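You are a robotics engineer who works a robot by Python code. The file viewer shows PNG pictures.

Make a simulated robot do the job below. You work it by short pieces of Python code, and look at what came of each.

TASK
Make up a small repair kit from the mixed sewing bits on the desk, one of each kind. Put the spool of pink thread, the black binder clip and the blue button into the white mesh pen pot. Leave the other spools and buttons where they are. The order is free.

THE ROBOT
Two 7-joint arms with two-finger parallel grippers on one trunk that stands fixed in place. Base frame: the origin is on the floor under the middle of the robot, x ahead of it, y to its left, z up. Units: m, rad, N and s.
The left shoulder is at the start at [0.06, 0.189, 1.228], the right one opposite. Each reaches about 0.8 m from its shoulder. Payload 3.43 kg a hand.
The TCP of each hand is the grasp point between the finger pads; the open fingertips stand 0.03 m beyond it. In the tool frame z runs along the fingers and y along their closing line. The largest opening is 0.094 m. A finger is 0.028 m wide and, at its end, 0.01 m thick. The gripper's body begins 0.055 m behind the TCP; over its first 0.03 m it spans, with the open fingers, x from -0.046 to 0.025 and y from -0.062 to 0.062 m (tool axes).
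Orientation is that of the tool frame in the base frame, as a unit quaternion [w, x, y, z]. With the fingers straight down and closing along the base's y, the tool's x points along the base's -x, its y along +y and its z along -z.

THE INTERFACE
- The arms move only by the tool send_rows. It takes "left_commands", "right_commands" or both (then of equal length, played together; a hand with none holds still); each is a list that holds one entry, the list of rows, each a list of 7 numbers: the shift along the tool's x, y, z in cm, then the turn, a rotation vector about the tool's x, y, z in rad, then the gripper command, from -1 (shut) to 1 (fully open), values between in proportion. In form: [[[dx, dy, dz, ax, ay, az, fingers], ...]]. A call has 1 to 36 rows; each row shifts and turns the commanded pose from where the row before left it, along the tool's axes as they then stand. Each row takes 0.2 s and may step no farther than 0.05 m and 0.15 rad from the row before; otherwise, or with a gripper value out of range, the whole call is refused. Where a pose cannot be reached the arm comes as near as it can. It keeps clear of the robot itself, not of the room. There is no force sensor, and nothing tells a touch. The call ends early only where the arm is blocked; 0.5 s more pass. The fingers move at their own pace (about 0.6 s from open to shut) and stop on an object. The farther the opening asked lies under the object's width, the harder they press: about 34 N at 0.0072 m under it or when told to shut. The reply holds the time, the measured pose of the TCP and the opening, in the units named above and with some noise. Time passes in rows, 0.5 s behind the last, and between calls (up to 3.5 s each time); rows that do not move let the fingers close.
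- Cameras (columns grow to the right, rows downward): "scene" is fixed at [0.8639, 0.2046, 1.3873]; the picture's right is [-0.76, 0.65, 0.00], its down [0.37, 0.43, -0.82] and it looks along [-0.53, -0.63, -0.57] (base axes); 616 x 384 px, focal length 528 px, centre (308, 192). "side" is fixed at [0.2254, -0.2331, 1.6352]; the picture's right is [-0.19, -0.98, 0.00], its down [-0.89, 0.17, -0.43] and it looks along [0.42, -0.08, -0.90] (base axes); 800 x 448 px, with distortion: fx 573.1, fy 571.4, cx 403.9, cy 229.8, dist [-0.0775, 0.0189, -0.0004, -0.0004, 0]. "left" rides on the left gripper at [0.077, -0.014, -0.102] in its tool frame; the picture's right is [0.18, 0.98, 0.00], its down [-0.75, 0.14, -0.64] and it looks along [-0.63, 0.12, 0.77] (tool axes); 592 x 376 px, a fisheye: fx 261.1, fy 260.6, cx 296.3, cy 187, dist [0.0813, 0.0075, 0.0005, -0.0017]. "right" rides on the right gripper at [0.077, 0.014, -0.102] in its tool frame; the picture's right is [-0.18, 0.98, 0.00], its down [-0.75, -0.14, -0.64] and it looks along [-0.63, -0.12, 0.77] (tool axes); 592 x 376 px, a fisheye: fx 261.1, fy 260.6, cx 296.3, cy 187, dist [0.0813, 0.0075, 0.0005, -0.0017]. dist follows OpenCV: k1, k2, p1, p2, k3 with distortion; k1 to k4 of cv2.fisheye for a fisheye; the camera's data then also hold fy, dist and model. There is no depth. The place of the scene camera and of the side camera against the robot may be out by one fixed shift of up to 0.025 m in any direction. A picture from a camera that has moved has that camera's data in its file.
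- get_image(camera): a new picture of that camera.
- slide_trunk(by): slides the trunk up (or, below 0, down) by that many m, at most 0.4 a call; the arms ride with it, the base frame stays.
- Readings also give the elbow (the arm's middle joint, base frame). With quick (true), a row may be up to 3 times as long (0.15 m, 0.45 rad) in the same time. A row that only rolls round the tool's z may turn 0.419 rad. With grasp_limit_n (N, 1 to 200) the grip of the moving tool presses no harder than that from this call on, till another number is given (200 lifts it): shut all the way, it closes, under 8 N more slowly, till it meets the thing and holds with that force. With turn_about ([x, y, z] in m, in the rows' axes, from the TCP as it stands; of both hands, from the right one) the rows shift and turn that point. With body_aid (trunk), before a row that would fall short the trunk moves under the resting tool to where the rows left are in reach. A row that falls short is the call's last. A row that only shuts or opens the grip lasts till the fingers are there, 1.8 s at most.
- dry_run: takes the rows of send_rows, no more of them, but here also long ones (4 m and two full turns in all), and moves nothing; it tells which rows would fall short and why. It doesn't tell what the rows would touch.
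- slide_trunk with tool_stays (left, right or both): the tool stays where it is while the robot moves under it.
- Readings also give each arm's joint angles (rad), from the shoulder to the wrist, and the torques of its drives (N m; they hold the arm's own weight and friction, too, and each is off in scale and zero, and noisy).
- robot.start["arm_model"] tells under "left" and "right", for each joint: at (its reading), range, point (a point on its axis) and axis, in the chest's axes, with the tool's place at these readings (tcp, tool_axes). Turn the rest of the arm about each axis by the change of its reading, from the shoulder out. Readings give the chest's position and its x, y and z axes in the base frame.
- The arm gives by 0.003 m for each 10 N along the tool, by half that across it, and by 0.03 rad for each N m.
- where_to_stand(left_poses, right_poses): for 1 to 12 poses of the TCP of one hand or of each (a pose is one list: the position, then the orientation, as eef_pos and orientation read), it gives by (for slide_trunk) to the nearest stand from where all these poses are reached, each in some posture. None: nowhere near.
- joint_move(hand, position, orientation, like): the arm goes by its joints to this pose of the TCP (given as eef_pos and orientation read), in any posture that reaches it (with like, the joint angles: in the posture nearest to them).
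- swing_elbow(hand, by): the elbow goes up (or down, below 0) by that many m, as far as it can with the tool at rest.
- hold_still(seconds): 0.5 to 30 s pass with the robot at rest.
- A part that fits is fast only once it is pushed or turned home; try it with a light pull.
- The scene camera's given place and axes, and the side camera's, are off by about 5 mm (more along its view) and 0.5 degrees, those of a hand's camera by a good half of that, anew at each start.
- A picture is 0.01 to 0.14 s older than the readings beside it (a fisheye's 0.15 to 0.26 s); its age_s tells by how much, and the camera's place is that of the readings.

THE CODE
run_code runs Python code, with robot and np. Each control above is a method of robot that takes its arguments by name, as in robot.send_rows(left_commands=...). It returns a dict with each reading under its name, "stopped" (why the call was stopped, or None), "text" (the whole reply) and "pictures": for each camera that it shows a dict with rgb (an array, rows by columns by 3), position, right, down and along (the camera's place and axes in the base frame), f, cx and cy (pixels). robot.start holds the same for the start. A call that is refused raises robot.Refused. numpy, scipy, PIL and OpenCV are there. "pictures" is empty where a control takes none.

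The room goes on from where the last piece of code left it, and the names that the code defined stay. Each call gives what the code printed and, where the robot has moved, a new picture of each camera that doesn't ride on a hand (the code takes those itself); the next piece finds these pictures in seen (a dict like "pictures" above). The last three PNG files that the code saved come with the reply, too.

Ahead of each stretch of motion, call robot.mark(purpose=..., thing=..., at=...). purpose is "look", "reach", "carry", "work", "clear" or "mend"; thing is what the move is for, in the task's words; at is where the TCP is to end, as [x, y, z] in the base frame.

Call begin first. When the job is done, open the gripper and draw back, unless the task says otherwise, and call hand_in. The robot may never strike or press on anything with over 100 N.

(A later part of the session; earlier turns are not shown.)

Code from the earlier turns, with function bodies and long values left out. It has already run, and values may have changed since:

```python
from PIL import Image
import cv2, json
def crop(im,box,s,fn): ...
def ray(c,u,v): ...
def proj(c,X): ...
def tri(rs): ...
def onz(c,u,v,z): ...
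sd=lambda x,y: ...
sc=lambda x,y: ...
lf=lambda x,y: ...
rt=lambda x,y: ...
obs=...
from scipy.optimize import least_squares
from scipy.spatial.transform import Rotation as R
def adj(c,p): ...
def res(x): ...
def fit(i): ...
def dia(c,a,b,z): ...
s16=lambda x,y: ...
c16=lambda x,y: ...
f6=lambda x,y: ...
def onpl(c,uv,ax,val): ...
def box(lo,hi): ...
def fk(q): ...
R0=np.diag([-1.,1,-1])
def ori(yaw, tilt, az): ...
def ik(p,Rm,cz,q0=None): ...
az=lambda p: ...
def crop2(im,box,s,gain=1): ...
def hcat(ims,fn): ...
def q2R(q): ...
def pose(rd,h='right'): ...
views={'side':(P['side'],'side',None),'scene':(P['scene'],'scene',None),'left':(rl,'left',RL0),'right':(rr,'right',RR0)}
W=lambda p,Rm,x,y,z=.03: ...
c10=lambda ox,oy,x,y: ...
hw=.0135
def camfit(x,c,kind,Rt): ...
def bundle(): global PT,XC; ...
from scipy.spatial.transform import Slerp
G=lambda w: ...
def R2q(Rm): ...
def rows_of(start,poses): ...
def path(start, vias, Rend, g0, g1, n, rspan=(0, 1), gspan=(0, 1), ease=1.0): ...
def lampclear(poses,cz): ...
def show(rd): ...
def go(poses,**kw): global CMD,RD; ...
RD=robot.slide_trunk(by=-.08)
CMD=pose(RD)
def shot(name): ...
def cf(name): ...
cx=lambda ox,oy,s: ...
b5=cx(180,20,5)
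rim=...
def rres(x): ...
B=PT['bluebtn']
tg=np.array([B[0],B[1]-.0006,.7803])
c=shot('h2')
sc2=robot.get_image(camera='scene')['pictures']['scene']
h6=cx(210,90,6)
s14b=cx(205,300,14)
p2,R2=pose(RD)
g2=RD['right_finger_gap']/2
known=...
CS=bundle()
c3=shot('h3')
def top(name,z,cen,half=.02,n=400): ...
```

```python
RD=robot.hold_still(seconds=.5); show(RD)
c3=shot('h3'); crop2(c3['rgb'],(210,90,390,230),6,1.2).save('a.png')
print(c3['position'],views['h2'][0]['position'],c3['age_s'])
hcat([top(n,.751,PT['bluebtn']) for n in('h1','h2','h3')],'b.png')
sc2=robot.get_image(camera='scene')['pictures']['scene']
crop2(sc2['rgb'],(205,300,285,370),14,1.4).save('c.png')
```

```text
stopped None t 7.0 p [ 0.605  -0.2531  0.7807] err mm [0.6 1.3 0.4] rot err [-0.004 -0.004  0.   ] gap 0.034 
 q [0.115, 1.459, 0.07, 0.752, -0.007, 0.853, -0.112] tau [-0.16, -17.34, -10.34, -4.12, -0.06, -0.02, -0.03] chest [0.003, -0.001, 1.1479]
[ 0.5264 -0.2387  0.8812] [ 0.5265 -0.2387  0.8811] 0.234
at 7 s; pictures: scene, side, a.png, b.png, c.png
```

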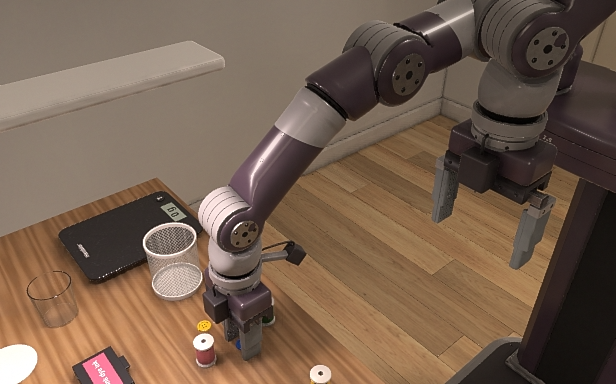

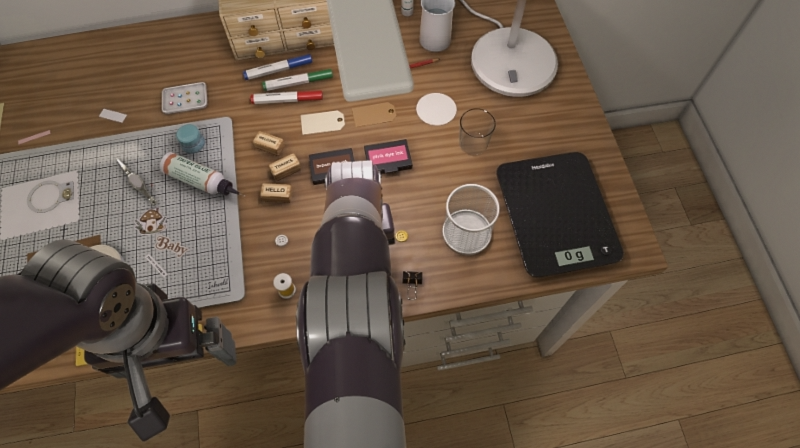

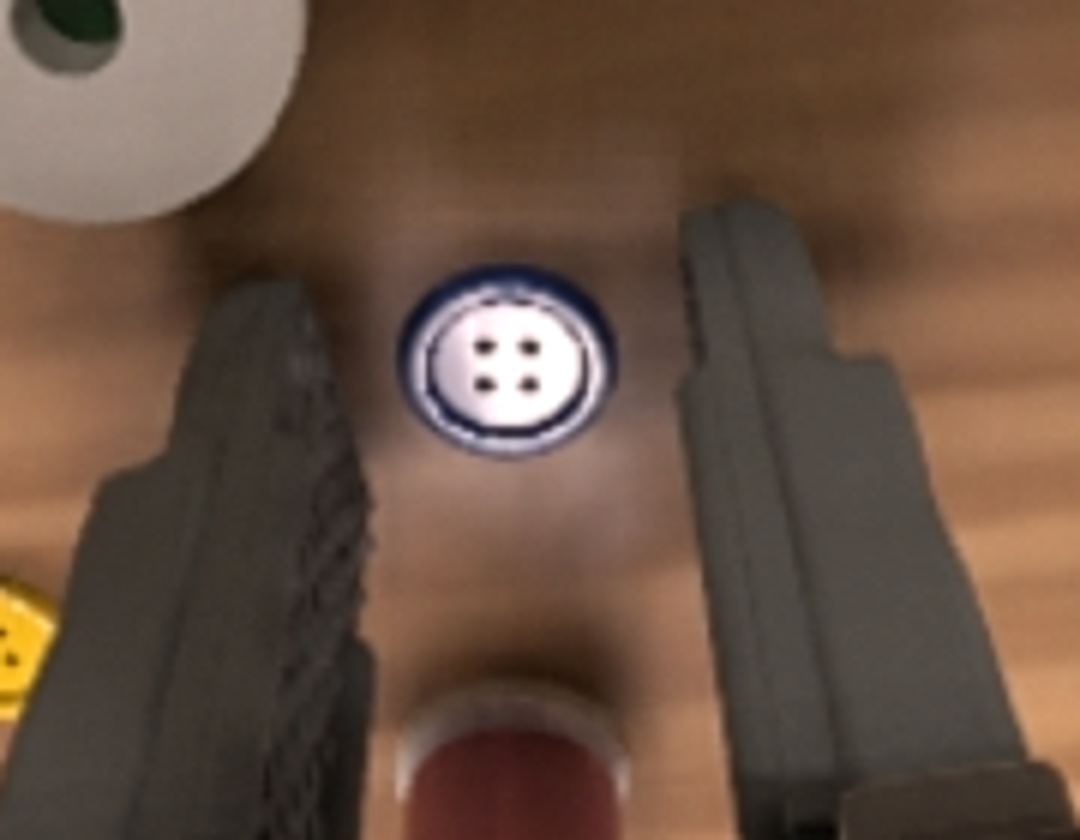

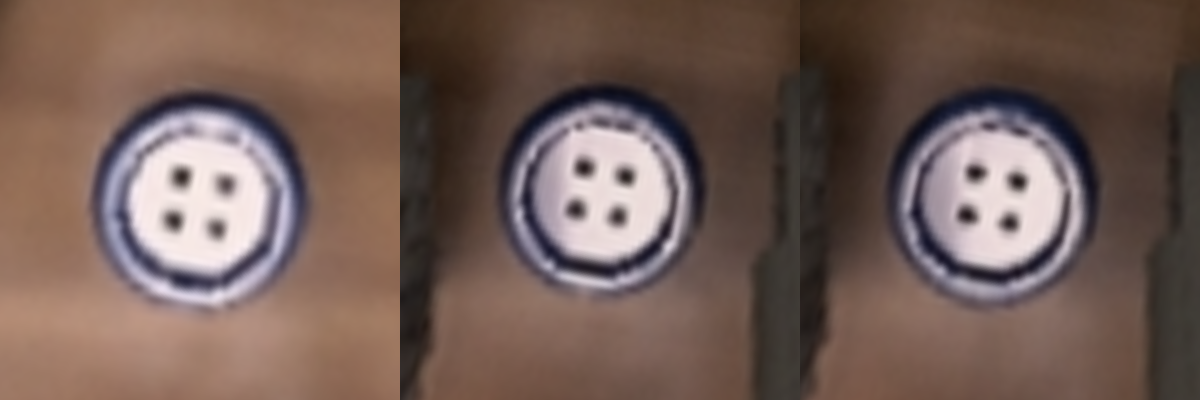

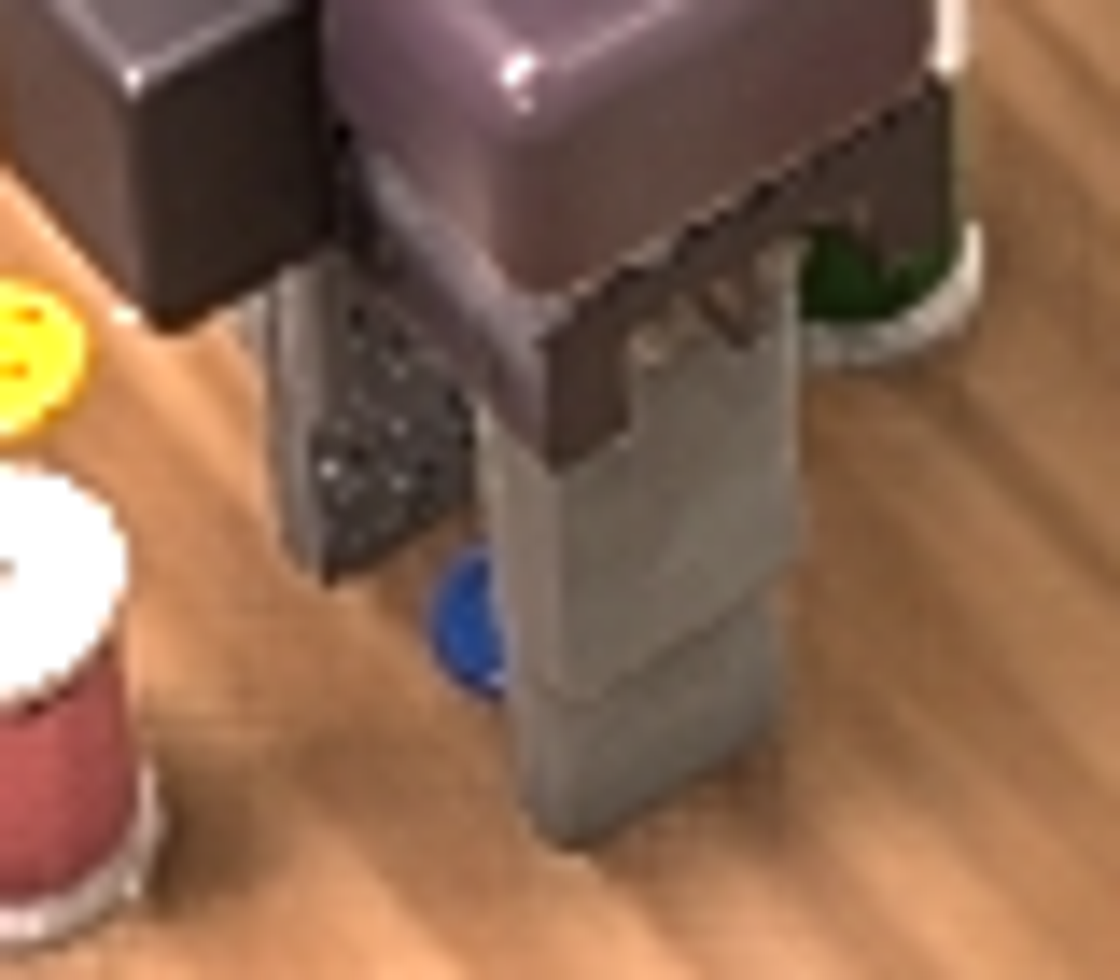

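```python
del obs['bluebtn']['h2']; known=[k for k in known if k[0]!='h2']; del views['h2']
p2,R2=pose(RD)
obs['bluebtn']['h3']=h6(507,366); obs['greentop']['h3']=h6(67,22)
known+=[('h3',W(p2,R2,hw,-g2),h6(301,279),1),('h3',W(p2,R2,-hw,-g2),h6(372,492),1),('h3',W(p2,R2,hw,g2),h6(681,215),1)]
CS=bundle(); Cs,Cc=CS['side'],CS['scene']
```

```text
resK h1 [-2.1  0.3]
  resK h3 [ 1.5 -0.6]
  resK h3 [1.  1.7]
cost 22.5 [ 0.004  -0.0085 -0.0075  0.0019 -0.0012 -0.0011 -0.0042  0.0017  0.0002
 -0.0014  0.0002  0.0003  0.0078  0.0045 -0.0012 -0.0012  0.0002 -0.0011
  0.0002 -0.0009 -0.0008  0.0013  0.0002  0.0026 -0.0022 -0.0035 -0.003 ]
pinktop [ 0.6607 -0.2637  0.7922] [0.0006 0.0004 0.0008]
greentop [ 0.5507 -0.2695  0.7923] [0.0004 0.0004 0.001 ]
yeltop [ 0.5707 -0.1199  0.7922] [0.0005 0.0005 0.0007]
bluebtn [ 0.6046 -0.2539  0.7514] [0.0005 0.0003 0.0009]
yelbtn [ 0.6305 -0.3195  0.7526] [0.0006 0.0006 0.0009]
whbtn [ 0.6596 -0.1208  0.7542] [0.0011 0.0008 0.0015]
potrim [ 0.6155 -0.4284  0.8448] [0.0007 0.0007 0.0009]
mouthL [ 0.5677 -0.3097  0.7526] [0.0005 0.0006 0.0012]
mouthR [ 0.5605 -0.3407  0.7523] [0.0005 0.0008 0.0012]
topL [ 0.5514 -0.3061  0.7637] [0.0004 0.0006 0.0012]
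topR [ 0.5439 -0.3365  0.7647] [0.0004 0.0008 0.0012]
botL [ 0.5475 -0.3047  0.7522] [0.0004 0.0006 0.0013]
at 7 s; pictures: none, as the robot has not moved
```

```python
tg=CMD[0]+[-.0003,-.0005,-.0013]
go([(tg,R0,G(.029)),(tg,R0,-1)],grasp_limit_n=10)
c=shot('tmp'); del views['tmp']; crop2(c['rgb'],(210,90,390,230),6,1.2).save('a.png')
POTC=np.array([.6155,-.4282,.845]); AZ=az(POTC); TILT=11
RP=ori(np.degrees(AZ),TILT,AZ); RAD=np.array([np.cos(AZ),np.sin(AZ),0])
def potpose(depth,a=-.002,Rm=None):
    Rm=RP if Rm is None else Rm
    tip=POTC+a*RAD+Rm[:,2]*depth/-Rm[2,2]; return tip-.03*Rm[:,2]
up=potpose(-.018)
ps=path(CMD,[CMD[0]+[0,-.002,.03],(.598,-.30,.868),(.597,-.375,.897),up],RP,-1,-1,11,rspan=(.15,.9),ease=.8)
dn=path((up,RP),[potpose(.062)],RP,-1,-1,6)
print(up,potpose(.062),lampclear(ps+dn,1.148)); print(np.array([p[0] for p in ps]).round(3))
print(ik(potpose(.062),RP,1.148))
print(robot.dry_run(right_commands=[rows_of(CMD,ps+dn)])['text'])
```

```text
stopped None t 8.3 p [ 0.6043 -0.2553  0.7808] err mm [ 0.2 -0.4  1.8] rot err [ 0.     0.002 -0.002] gap 0.0213 
 q [0.119, 1.473, 0.061, 0.738, 0.0, 0.867, -0.117] tau [-0.31, -15.5, -9.37, -3.96, 0.03, -0.18, -0.04] chest [0.0013, -0.0015, 1.1488]
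[ 0.60519193 -0.42376131  0.89244882] [ 0.6194745  -0.42991143  0.81244882] (np.float64(0.071), np.float64(0.0009))
[[ 0.604 -0.255  0.788]
 [ 0.604 -0.256  0.804]
 [ 0.603 -0.262  0.824]
 [ 0.6   -0.277  0.848]
 [ 0.598 -0.299  0.867]
 [ 0.597 -0.324  0.882]
 [ 0.597 -0.352  0.893]
 [ 0.597 -0.378  0.897]
 [ 0.6   -0.399  0.896]
 [ 0.603 -0.415  0.894]
 [ 0.605 -0.424  0.892]]
(array([ 4.06884017e-01,  1.64738138e+00, -2.05684870e-01,  6.70927953e-01,
        1.09003707e-03,  8.38647830e-01, -1.01657630e-03]), np.float64(3.259975364123015e-07))
every row is in reach
at 8 s; pictures: scene, side, a.png
```

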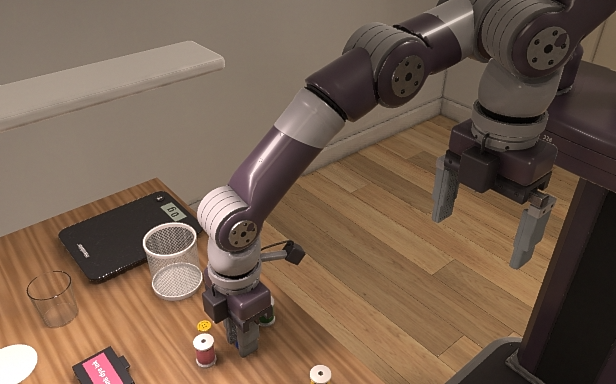

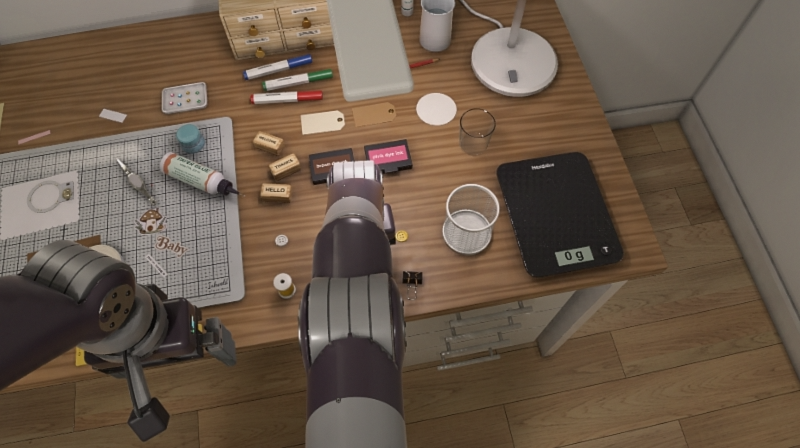

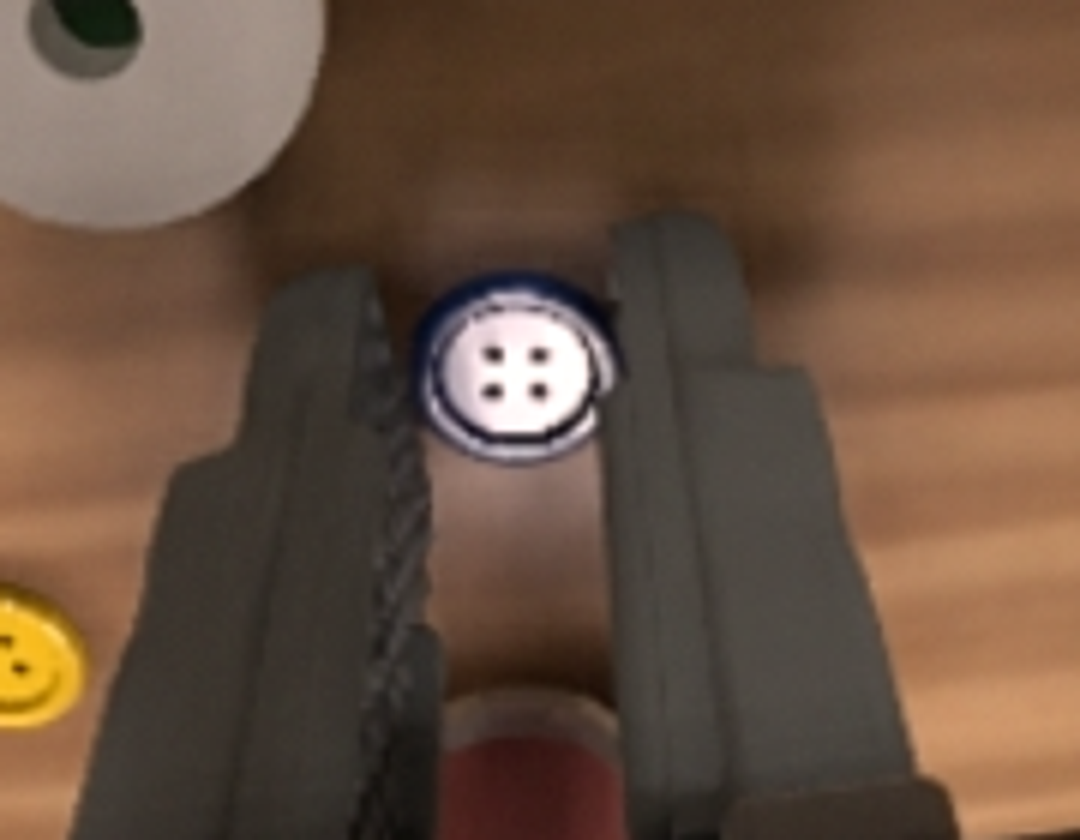

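```python
robot.mark(purpose='carry',thing='blue button',at=[float(a) for a in potpose(.062)])
ps=path(CMD,[CMD[0]+[0,-.002,.03],(.598,-.30,.866),(.597,-.375,.896),up],RP,-1,-1,11,rspan=(.15,.9),ease=1)
go(ps+[ps[-1]])
c=shot('h4')
def overlay(name,cam,box,s,gain=1.2):
    im=np.array(crop2(views[name][0]['rgb'],box,s,gain)); t=np.linspace(0,2*np.pi,48)
    for rad in(.0375,.0412):
        uv=(proj(cam,POTC+np.c_[rad*np.cos(t),rad*np.sin(t),0*t])-box[:2]+.5)*s-.5
        for a in uv: cv2.circle(im,(int(a[0]),int(a[1])),2,(255,0,0),-1)
    return Image.fromarray(im)
overlay('h4',cf('h4'),(190,60,410,260),5).save('a.png')
crop2(seen['scene']['rgb'],(120,180,230,310),8).save('b.png')
```

```text
stopped None t 11.0 p [ 0.6048 -0.4224  0.893 ] err mm [-0.4  1.4  0.6] rot err [-0.0025 -0.0058 -0.    ] gap 0.0207 
 q [0.405, 1.175, 0.101, 0.904, -0.002, 0.763, 0.003] tau [-0.53, -17.9, -10.79, -4.47, -0.11, -0.27, -0.02] chest [0.0028, -0.0015, 1.1485]
at 11 s; pictures: scene, side, a.png, b.png
```

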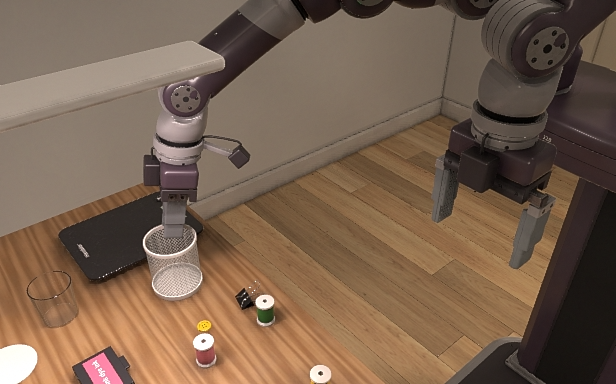

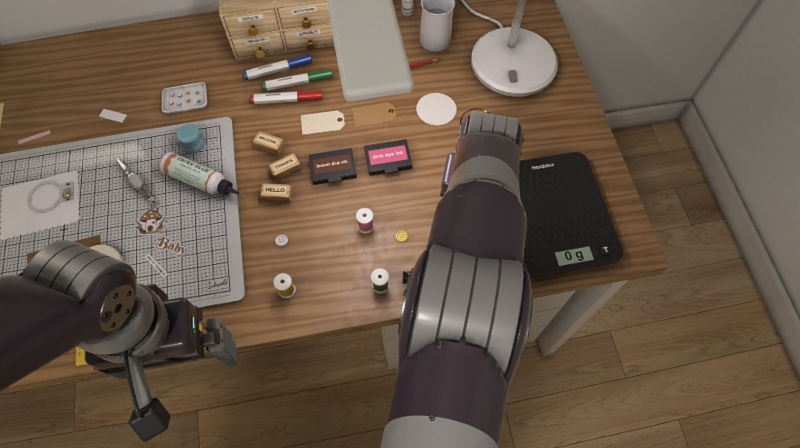

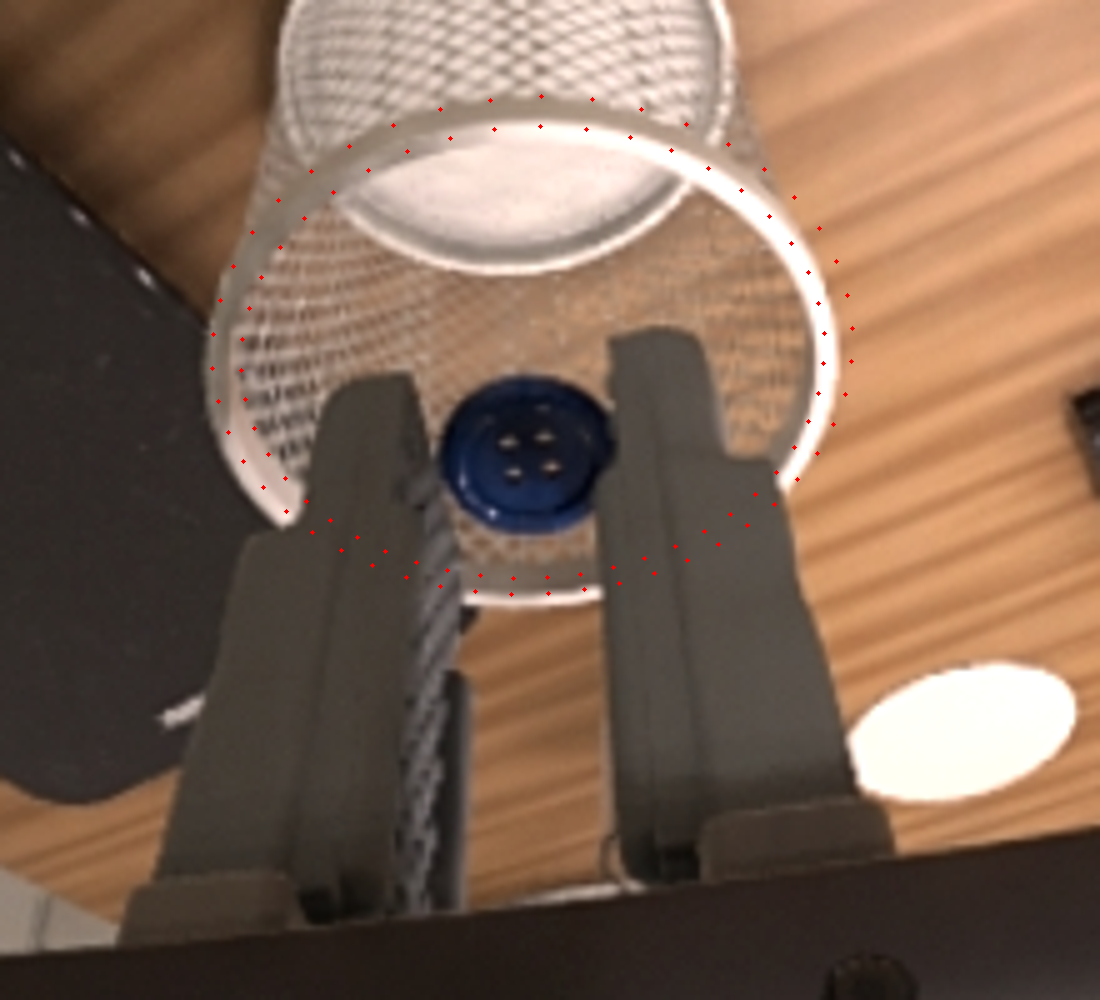

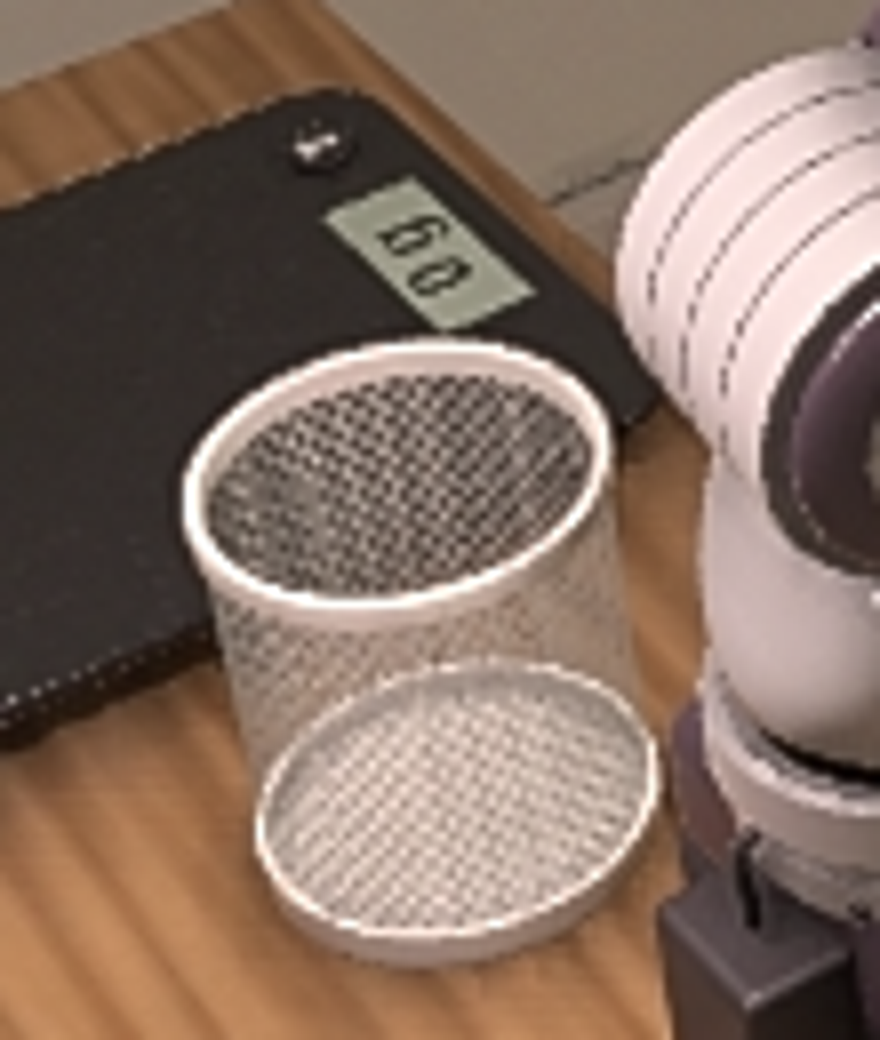

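```python
a5=cx(190,60,5); CS['h4']=cf('h4')
rim['h4']=[a5(*a) for a in [(826,350),(800,250),(735,185),(650,146),(540,130),(430,146),(330,198),(250,275),(221,365),(240,450),(284,517),(535,599),(790,475)]]
def rres(x):
    o=[]
    for v,l in rim.items():
        for uv in l:
            X=onz(CS[v],*uv,x[2]); o.append((np.linalg.norm(X[:2]-x[:2])-x[3])*(2 if v=='h4' else 1))
    return np.array(o)
s=least_squares(rres,[.615,-.429,.845,.04]); print('rim',s.x.round(4),(1000*s.fun).round(1)); POT=s.x
print([np.linalg.norm(onz(CS['h4'],*a5(*a),POT[2])[:2]-POT[:2]).round(4) for a in [(814,350),(231,365),(840,350),(207,365),(540,141),(535,592)]])
POTC=POT[:3].copy()
def potclear(p,Rm,w,rin=.037,rmesh=.038):
    m=9
    for z in np.linspace(-.055,.03,86):
        hx,ty=(.0135,.01) if z>0 else ((.016,.015) if z>-.042 else (.0175,.015))
        for sx in(-1,1):
            for sy in(-1,1):
                X=p+Rm@np.array([sx*hx,sy*(w/2+ty),z])
                if X[2]<POTC[2]+.001: m=min(m,(rin if X[2]>POTC[2]-.009 else rmesh)-np.linalg.norm(X[:2]-POTC[:2]))
    return round(m*1000,1)
for a in(0,-.001,-.002,-.003,-.004):
    print(a,[potclear(potpose(d,a),RP,.026) for d in(.02,.04,.05,.06,.065,.07)],[potclear(potpose(d,a),RP,.036) for d in(.02,.028,.04,.05,.06)],[potclear(potpose(d,a),RP,.032) for d in(.02,.028,.04,.05,.06)])
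```

```text
rim [ 0.6158 -0.4292  0.8471  0.0392] [-0.   1.   1.7  0.8  0.6  1.3  0.4 -0.3  1.7  3.4  1.  -0.7  0.9 -0.5
 -0.8  1.2 -0.4 -0.4  0.4 -0.5 -0.8 -1.3 -1.2  0.9 -0.1  2.2 -2.3  0.
  0.3 -0.  -0.3 -0.5 -1.6 -0.2  0.3 -0.2  1.  -0.3 -1.5]
[np.float64(0.0366), np.float64(0.0381), np.float64(0.0399), np.float64(0.0411), np.float64(0.0377), np.float64(0.0374)]
0 [np.float64(9.3), np.float64(3.8), np.float64(3.7), np.float64(2.6), np.float64(2.0), np.float64(1.4)] [np.float64(5.0), np.float64(0.2), np.float64(-0.5), np.float64(-0.6), np.float64(-1.5)] [np.float64(6.8), np.float64(1.9), np.float64(1.3), np.float64(1.2), np.float64(0.2)]
-0.001 [np.float64(9.6), np.float64(4.1), np.float64(4.0), np.float64(3.2), np.float64(2.6), np.float64(2.0)] [np.float64(5.3), np.float64(-0.3), np.float64(-0.3), np.float64(-0.3), np.float64(-0.9)] [np.float64(7.0), np.float64(1.5), np.float64(1.5), np.float64(1.4), np.float64(0.8)]
-0.002 [np.float64(9.0), np.float64(3.5), np.float64(3.5), np.float64(3.5), np.float64(3.2), np.float64(2.6)] [np.float64(4.8), np.float64(-0.8), np.float64(-0.7), np.float64(-0.8), np.float64(-0.8)] [np.float64(6.5), np.float64(1.0), np.float64(1.0), np.float64(0.9), np.float64(0.9)]
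-0.003 [np.float64(8.4), np.float64(3.0), np.float64(2.9), np.float64(2.9), np.float64(2.9), np.float64(2.1)] [np.float64(4.3), np.float64(-1.3), np.float64(-1.2), np.float64(-1.3), np.float64(-1.3)] [np.float64(6.0), np.float64(0.4), np.float64(0.5), np.float64(0.4), np.float64(0.4)]
-0.004 [np.float64(7.8), np.float64(2.4), np.float64(2.3), np.float64(2.3), np.float64(2.3), np.float64(1.5)] [np.float64(3.7), np.float64(-1.8), np.float64(-1.8), np.float64(-1.8), np.float64(-1.8)] [np.float64(5.4), np.float64(-0.1), np.float64(-0.1), np.float64(-0.2), np.float64(-0.1)]
at 11 s; pictures: none, as the robot has not moved
```

```python
inb=potpose(.064,-.0018)+[0,-.0004,0]
robot.mark(purpose='carry',thing='blue button',at=[float(a) for a in inb])
go(path(CMD,[potpose(.005,-.0018)+[0,-.0004,0],inb],RP,-1,-1,6))
robot.mark(purpose='clear',thing='blue button',at=[float(a) for a in potpose(-.018)])
go([(inb,RP,G(.026)),(inb,RP,G(.026))])
c=shot('h5'); overlay('h5',cf('h5'),(150,20,450,300),4).save('a.png')
sc2=robot.get_image(camera='scene')['pictures']['scene']; crop2(sc2['rgb'],(120,180,230,310),8).save('b.png')
```

```text
stopped None t 12.7 p [ 0.621  -0.4298  0.8129] err mm [0.7 1.7 0.4] rot err [ 0.0006 -0.0004  0.0001] gap 0.0207 
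 q [0.407, 1.531, -0.003, 0.586, -0.002, 0.827, 0.002] tau [-0.14, -18.21, -10.81, -4.58, 0.0, -0.28, -0.06] chest [0.0028, -0.0015, 1.1485]
stopped None t 13.9 p [ 0.6209 -0.4303  0.8128] err mm [0.6 1.2 0.3] rot err [ 0.0006 -0.0004  0.0001] gap 0.0259 
 q [0.408, 1.536, -0.005, 0.583, 0.0, 0.833, 0.0] tau [-0.17, -18.1, -11.13, -4.77, -0.02, -0.23, -0.05] chest [0.0028, -0.0016, 1.1485]
at 14 s; pictures: scene, side, a.png, b.png
```

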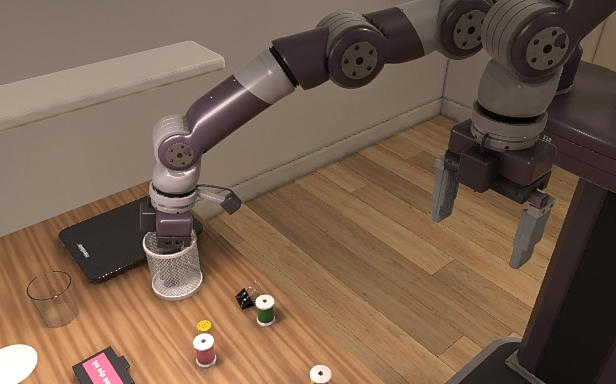

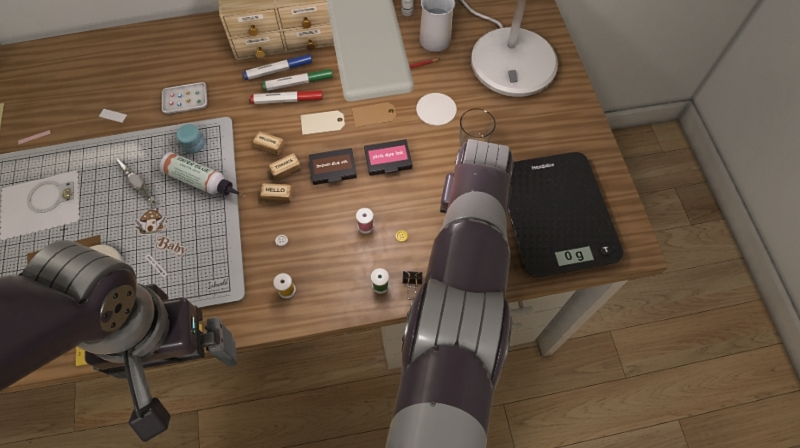

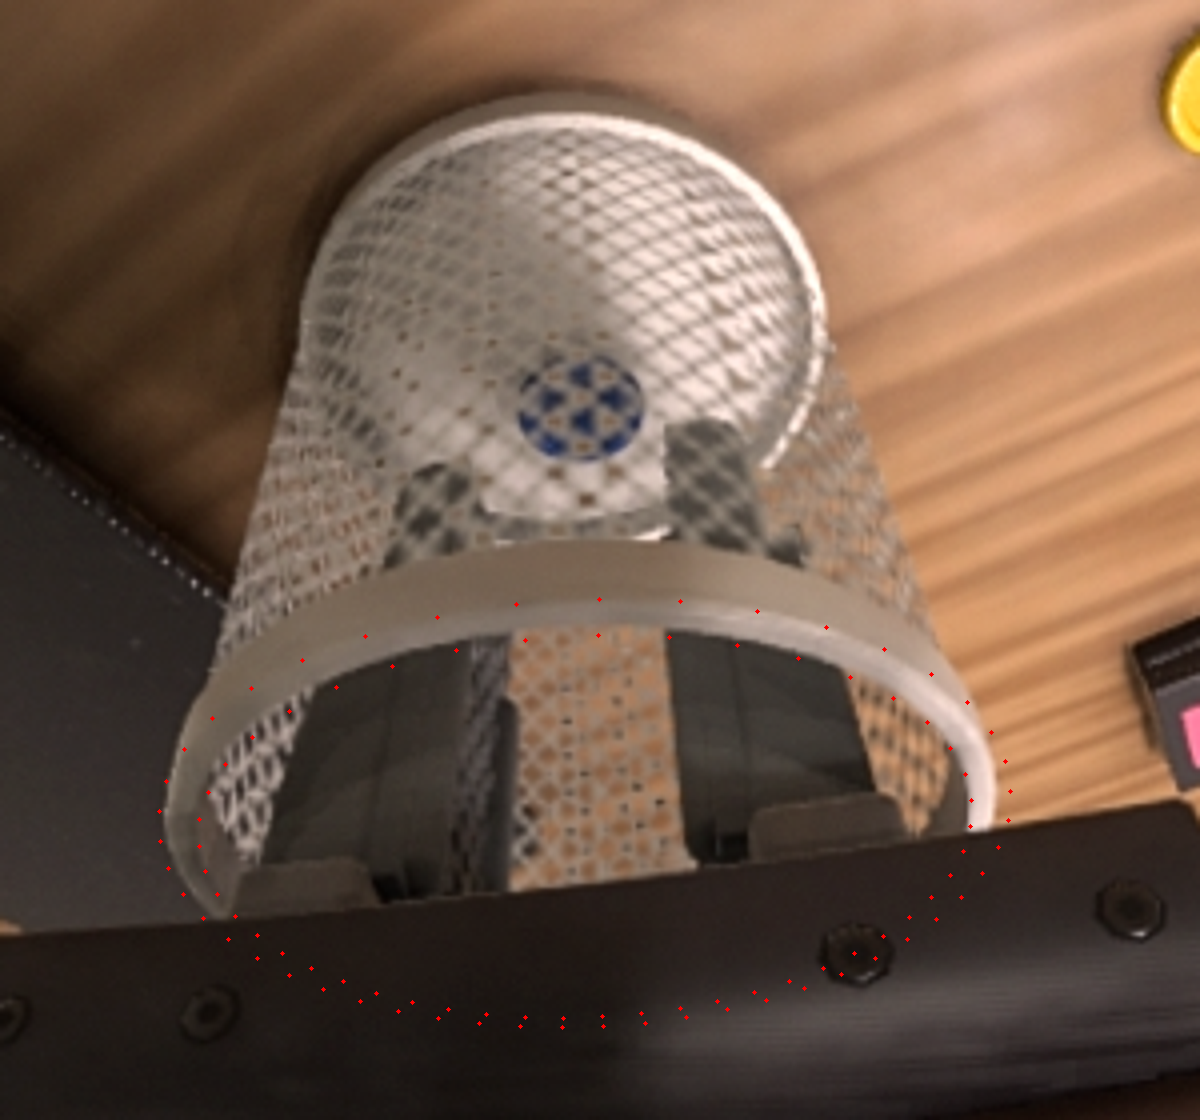

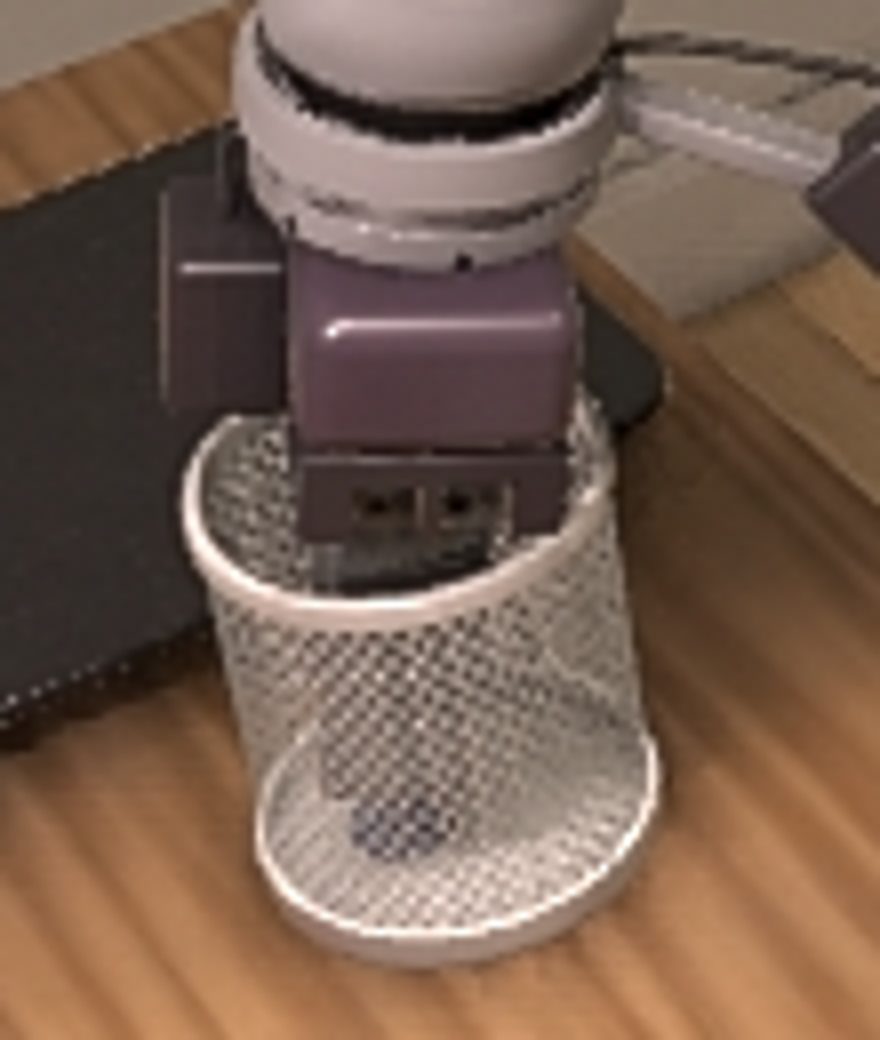

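```python
def handpts(w):
    o=[]
    for z in np.linspace(-.055,.03,35):
        hx,ty=(.0135,.01) if z>0 else (.0165,.015)
        for x in np.linspace(-hx,hx,7):
            for sy in(-1,1):
                for y in(w/2,w/2+ty): o.append([x,sy*y,z])
    for x in np.linspace(-.046,.025,12):
        for y in np.linspace(-.062,.062,21):
            for z in(-.055,-.07,-.085): o.append([x,y,z])
    return np.array(o)
def cyl_d(X,c,r,top,rin=None):
    rr_=np.linalg.norm(X[:,:2]-c[:2],axis=1); dr=rr_-r
    if rin is not None: dr=np.maximum(dr,rin-rr_)
    dz=X[:,2]-top
    return np.where((dr<0)&(dz<0),np.maximum(dr,dz),np.hypot(np.maximum(dr,0),np.maximum(dz,0))).min()
def check(start,poses,extra=None,w=None):
    prev=(start[0],start[1]); out=[]
    for p,Rm,g in poses:
        m=[9,9]
        for t in(.25,.5,.75,1):
            pp=prev[0]*(1-t)+p*t; RR=Slerp([0,1],R.from_matrix([prev[1],Rm]))(t).as_matrix()
            H=handpts((g+1)*.047 if w is None else w)
            if extra is not None: H=np.r_[H,extra]
            X=pp+H@RR.T
            m=[min(m[0],cyl_d(X,POTC,.0412,POTC[2],.0375)),min(m[1],cyl_d(X,PT['greentop'],.014,.7925))]
        out.append((p.round(3).tolist(),round(m[0]*1000,1),round(m[1]*1000,1))); prev=(p,Rm)
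    for o in out: print(*o)
mid=(PT['mouthL']+PT['mouthR'])/2; e=(PT['mouthL']-PT['mouthR'])+(PT['topL']-PT['topR']); n_=np.r_[e[:2],0]; n_/=np.linalg.norm(n_); v_=np.array([n_[1],-n_[0],0])
yawc=np.degrees(np.arctan2(v_[1],v_[0])); print(yawc,np.linalg.norm(PT['mouthL']-PT['mouthR']))
RC=ori(yawc,0,0)
CG=mid-.017*v_-.0012*n_; CG[2]=.7825
hov=CG+[0,0,.045]
ps=path(CMD,[potpose(.03,-.0018),potpose(-.004,-.0018),(.590,-.400,.899),(.558,-.342,.878),hov+[.001,-.002,.015],hov],RC,G(.026),G(.040),12,rspan=(.35,.92),gspan=(.45,.85),ease=.85)
check(CMD,ps+[(CG,RC,G(.040))]); print(lampclear(ps,1.148)); print(robot.dry_run(right_commands=[rows_of(CMD,ps)])['text'])
```

```text
-13.49081228624191 0.03178774490108565
[0.619, -0.431, 0.819] 2.3 119.3
[0.617, -0.43, 0.832] 3.3 123.3
[0.613, -0.428, 0.851] 3.9 131.5
[0.61, -0.427, 0.875] 7.8 138.6
[0.6, -0.415, 0.893] 6.5 136.3
[0.585, -0.392, 0.898] 15.5 116.5
[0.571, -0.367, 0.892] 18.2 89.8
[0.56, -0.346, 0.881] 18.5 66.2
[0.553, -0.333, 0.866] 32.9 46.9
[0.549, -0.326, 0.848] 43.5 27.3
[0.548, -0.323, 0.834] 43.6 14.7
[0.547, -0.322, 0.828] 37.1 9.6
[0.547, -0.322, 0.782] 11.2 3.3
(np.float64(0.083), np.float64(0.0))
every row is in reach
at 14 s; pictures: scene, side
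```

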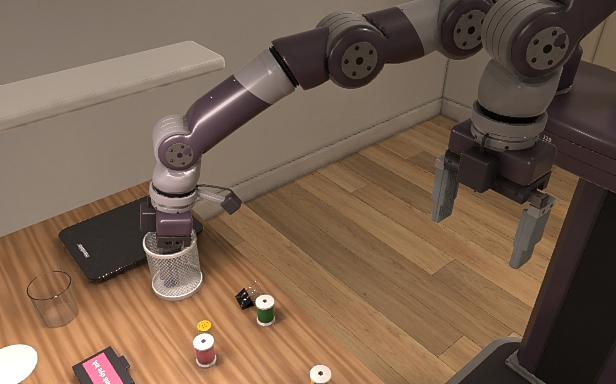

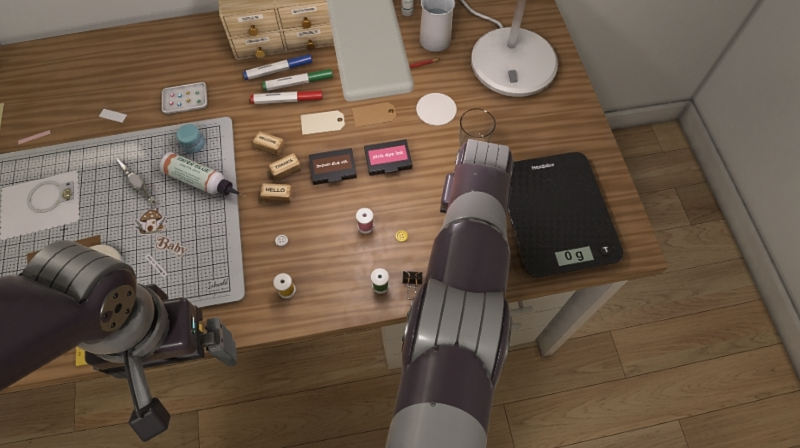

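```python
ps=path(CMD,[potpose(.03,-.0015),potpose(-.014,-.001),(.590,-.402,.908),(.558,-.342,.882),hov+[.001,-.002,.015],hov],RC,G(.026),G(.040),13,rspan=(.38,.92),gspan=(.45,.85),ease=.9)
check(CMD,ps); print(lampclear(ps,1.148))
robot.mark(purpose='reach',thing='black binder clip',at=[float(a) for a in CG])
go(ps+[ps[-1]])
c=shot('h6'); cam=cf('h6'); box=(200,20,400,220); im=np.array(crop2(c['rgb'],box,5,1.5))
for k in('mouthL','mouthR','topL','topR','botL','greentop'):
    a=(proj(cam,PT[k])[0]-box[:2]+.5)*5-.5; cv2.circle(im,(int(a[0]),int(a[1])),4,(255,0,0),-1)
p6_,R6=pose(RD)
for sy in(-1,1):
    cs=np.array([W(np.r_[p6_[:2],CG[2]],R6,x,sy*y) for x,y in[(hw,.02),(hw,.03),(-hw,.03),(-hw,.02)]])
    cv2.polylines(im,[((proj(cam,cs)-box[:2]+.5)*5).astype(np.int32)],True,(0,255,255),1)
Image.fromarray(im).save('a.png')
```

```text
[0.619, -0.431, 0.818] 2.2 119.2
[0.617, -0.43, 0.83] 3.1 122.6
[0.614, -0.429, 0.847] 4.0 129.9
[0.611, -0.427, 0.871] 4.9 138.3
[0.606, -0.425, 0.893] 10.2 142.3
[0.592, -0.405, 0.908] 17.4 134.4
[0.579, -0.382, 0.904] 28.0 111.4
[0.566, -0.358, 0.894] 23.8 84.5
[0.557, -0.341, 0.881] 25.9 63.4
[0.552, -0.331, 0.863] 37.9 43.0
[0.549, -0.325, 0.845] 44.7 24.9
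[0.548, -0.323, 0.833] 42.4 13.7
[0.547, -0.322, 0.828] 37.1 9.6
(np.float64(0.079), np.float64(0.0))
stopped None t 16.8 p [ 0.5461 -0.3223  0.8278] err mm [-1.2  0.1  0.3] rot err [0.0062 0.0013 0.0009] gap 0.0398 
 q [0.267, 1.094, 0.26, 1.101, 0.005, 0.686, -0.037] tau [-0.1, -15.73, -10.27, -3.8, 0.02, -0.01, -0.04] chest [0.0027, -0.0014, 1.1485]
at 17 s; pictures: scene, side, a.png
```

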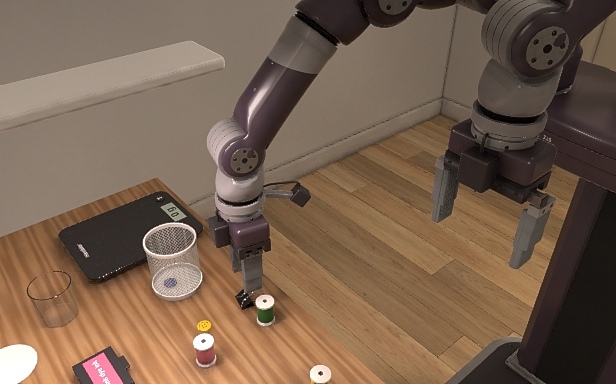

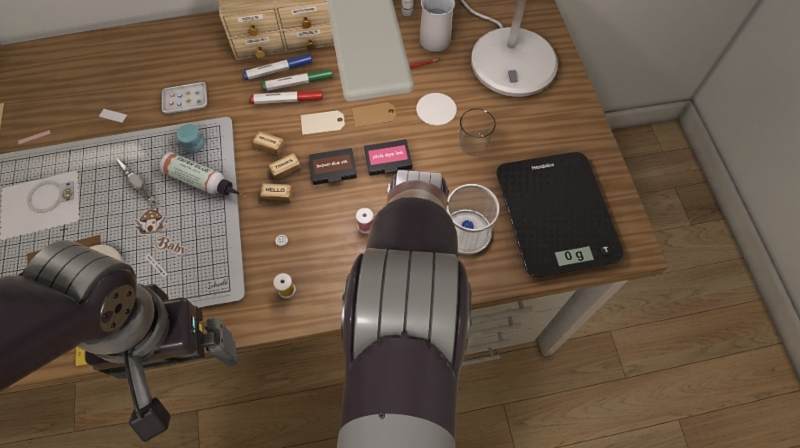

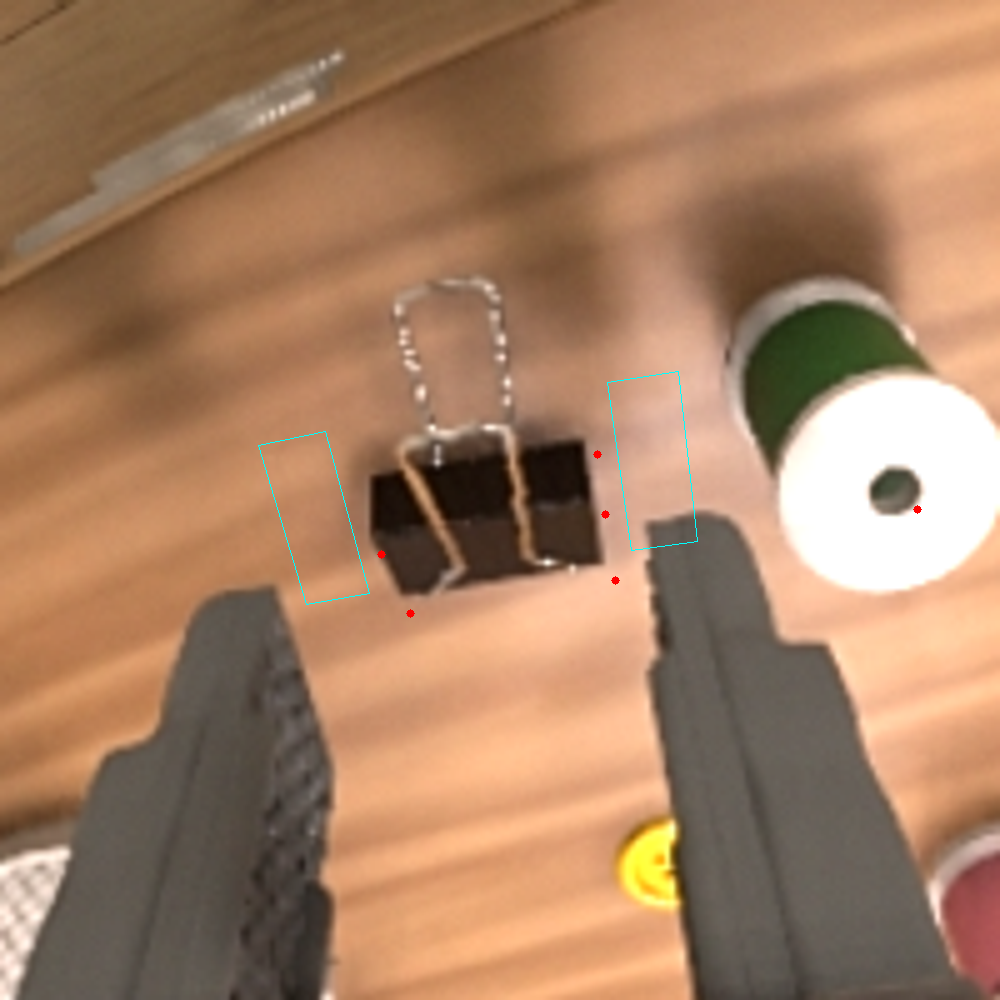

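```python
RD=robot.hold_still(seconds=.5); show(RD)
c=shot('h6'); cam=cf('h6'); box=(200,20,400,220); im=np.array(crop2(c['rgb'],box,5,1.3))
for k in('mouthL','mouthR','topL','topR','botL','greentop'):
    a=(proj(cam,PT[k])[0]-box[:2]+.5)*5-.5; cv2.circle(im,(int(a[0]),int(a[1])),3,(255,0,0),-1)
p6_,R6=pose(RD)
for sy in(-1,1):
    cs=np.array([W(np.r_[p6_[:2],CG[2]],R6,x,sy*y) for x,y in[(hw,.02),(hw,.03),(-hw,.03),(-hw,.02)]])
    cv2.polylines(im,[((proj(cam,cs)-box[:2]+.5)*5).astype(np.int32)],True,(0,255,255),1)
    cs=np.array([W(p6_,R6,x,sy*y) for x,y in[(hw,.02),(hw,.03),(-hw,.03),(-hw,.02)]])
    cv2.polylines(im,[((proj(cam,cs)-box[:2]+.5)*5).astype(np.int32)],True,(0,255,0),1)
Image.fromarray(im).save('a.png')
sc2=robot.get_image(camera='scene')['pictures']['scene']; im=np.array(crop2(sc2['rgb'],(215,260,290,330),13,1.3))
for sy in(-1,1):
    cs=np.array([W(p6_,R6,x,sy*y) for x,y in[(hw,.02),(hw,.03),(-hw,.03),(-hw,.02)]])
    cv2.polylines(im,[((proj(Cc,cs)-[215,260]+.5)*13).astype(np.int32)],True,(0,255,0),1)
Image.fromarray(im).save('b.png')
```

```text
stopped None t 17.3 p [ 0.5461 -0.3223  0.828 ] err mm [-1.2  0.1  0.5] rot err [ 0.0062  0.0013 -0.0011] gap 0.0398 
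 q [0.267, 1.093, 0.26, 1.103, 0.005, 0.684, -0.037] tau [-0.2, -16.15, -9.98, -3.58, -0.02, 0.01, -0.05] chest [0.0027, -0.0012, 1.1485]
at 17 s; pictures: scene, side, a.png, b.png
```

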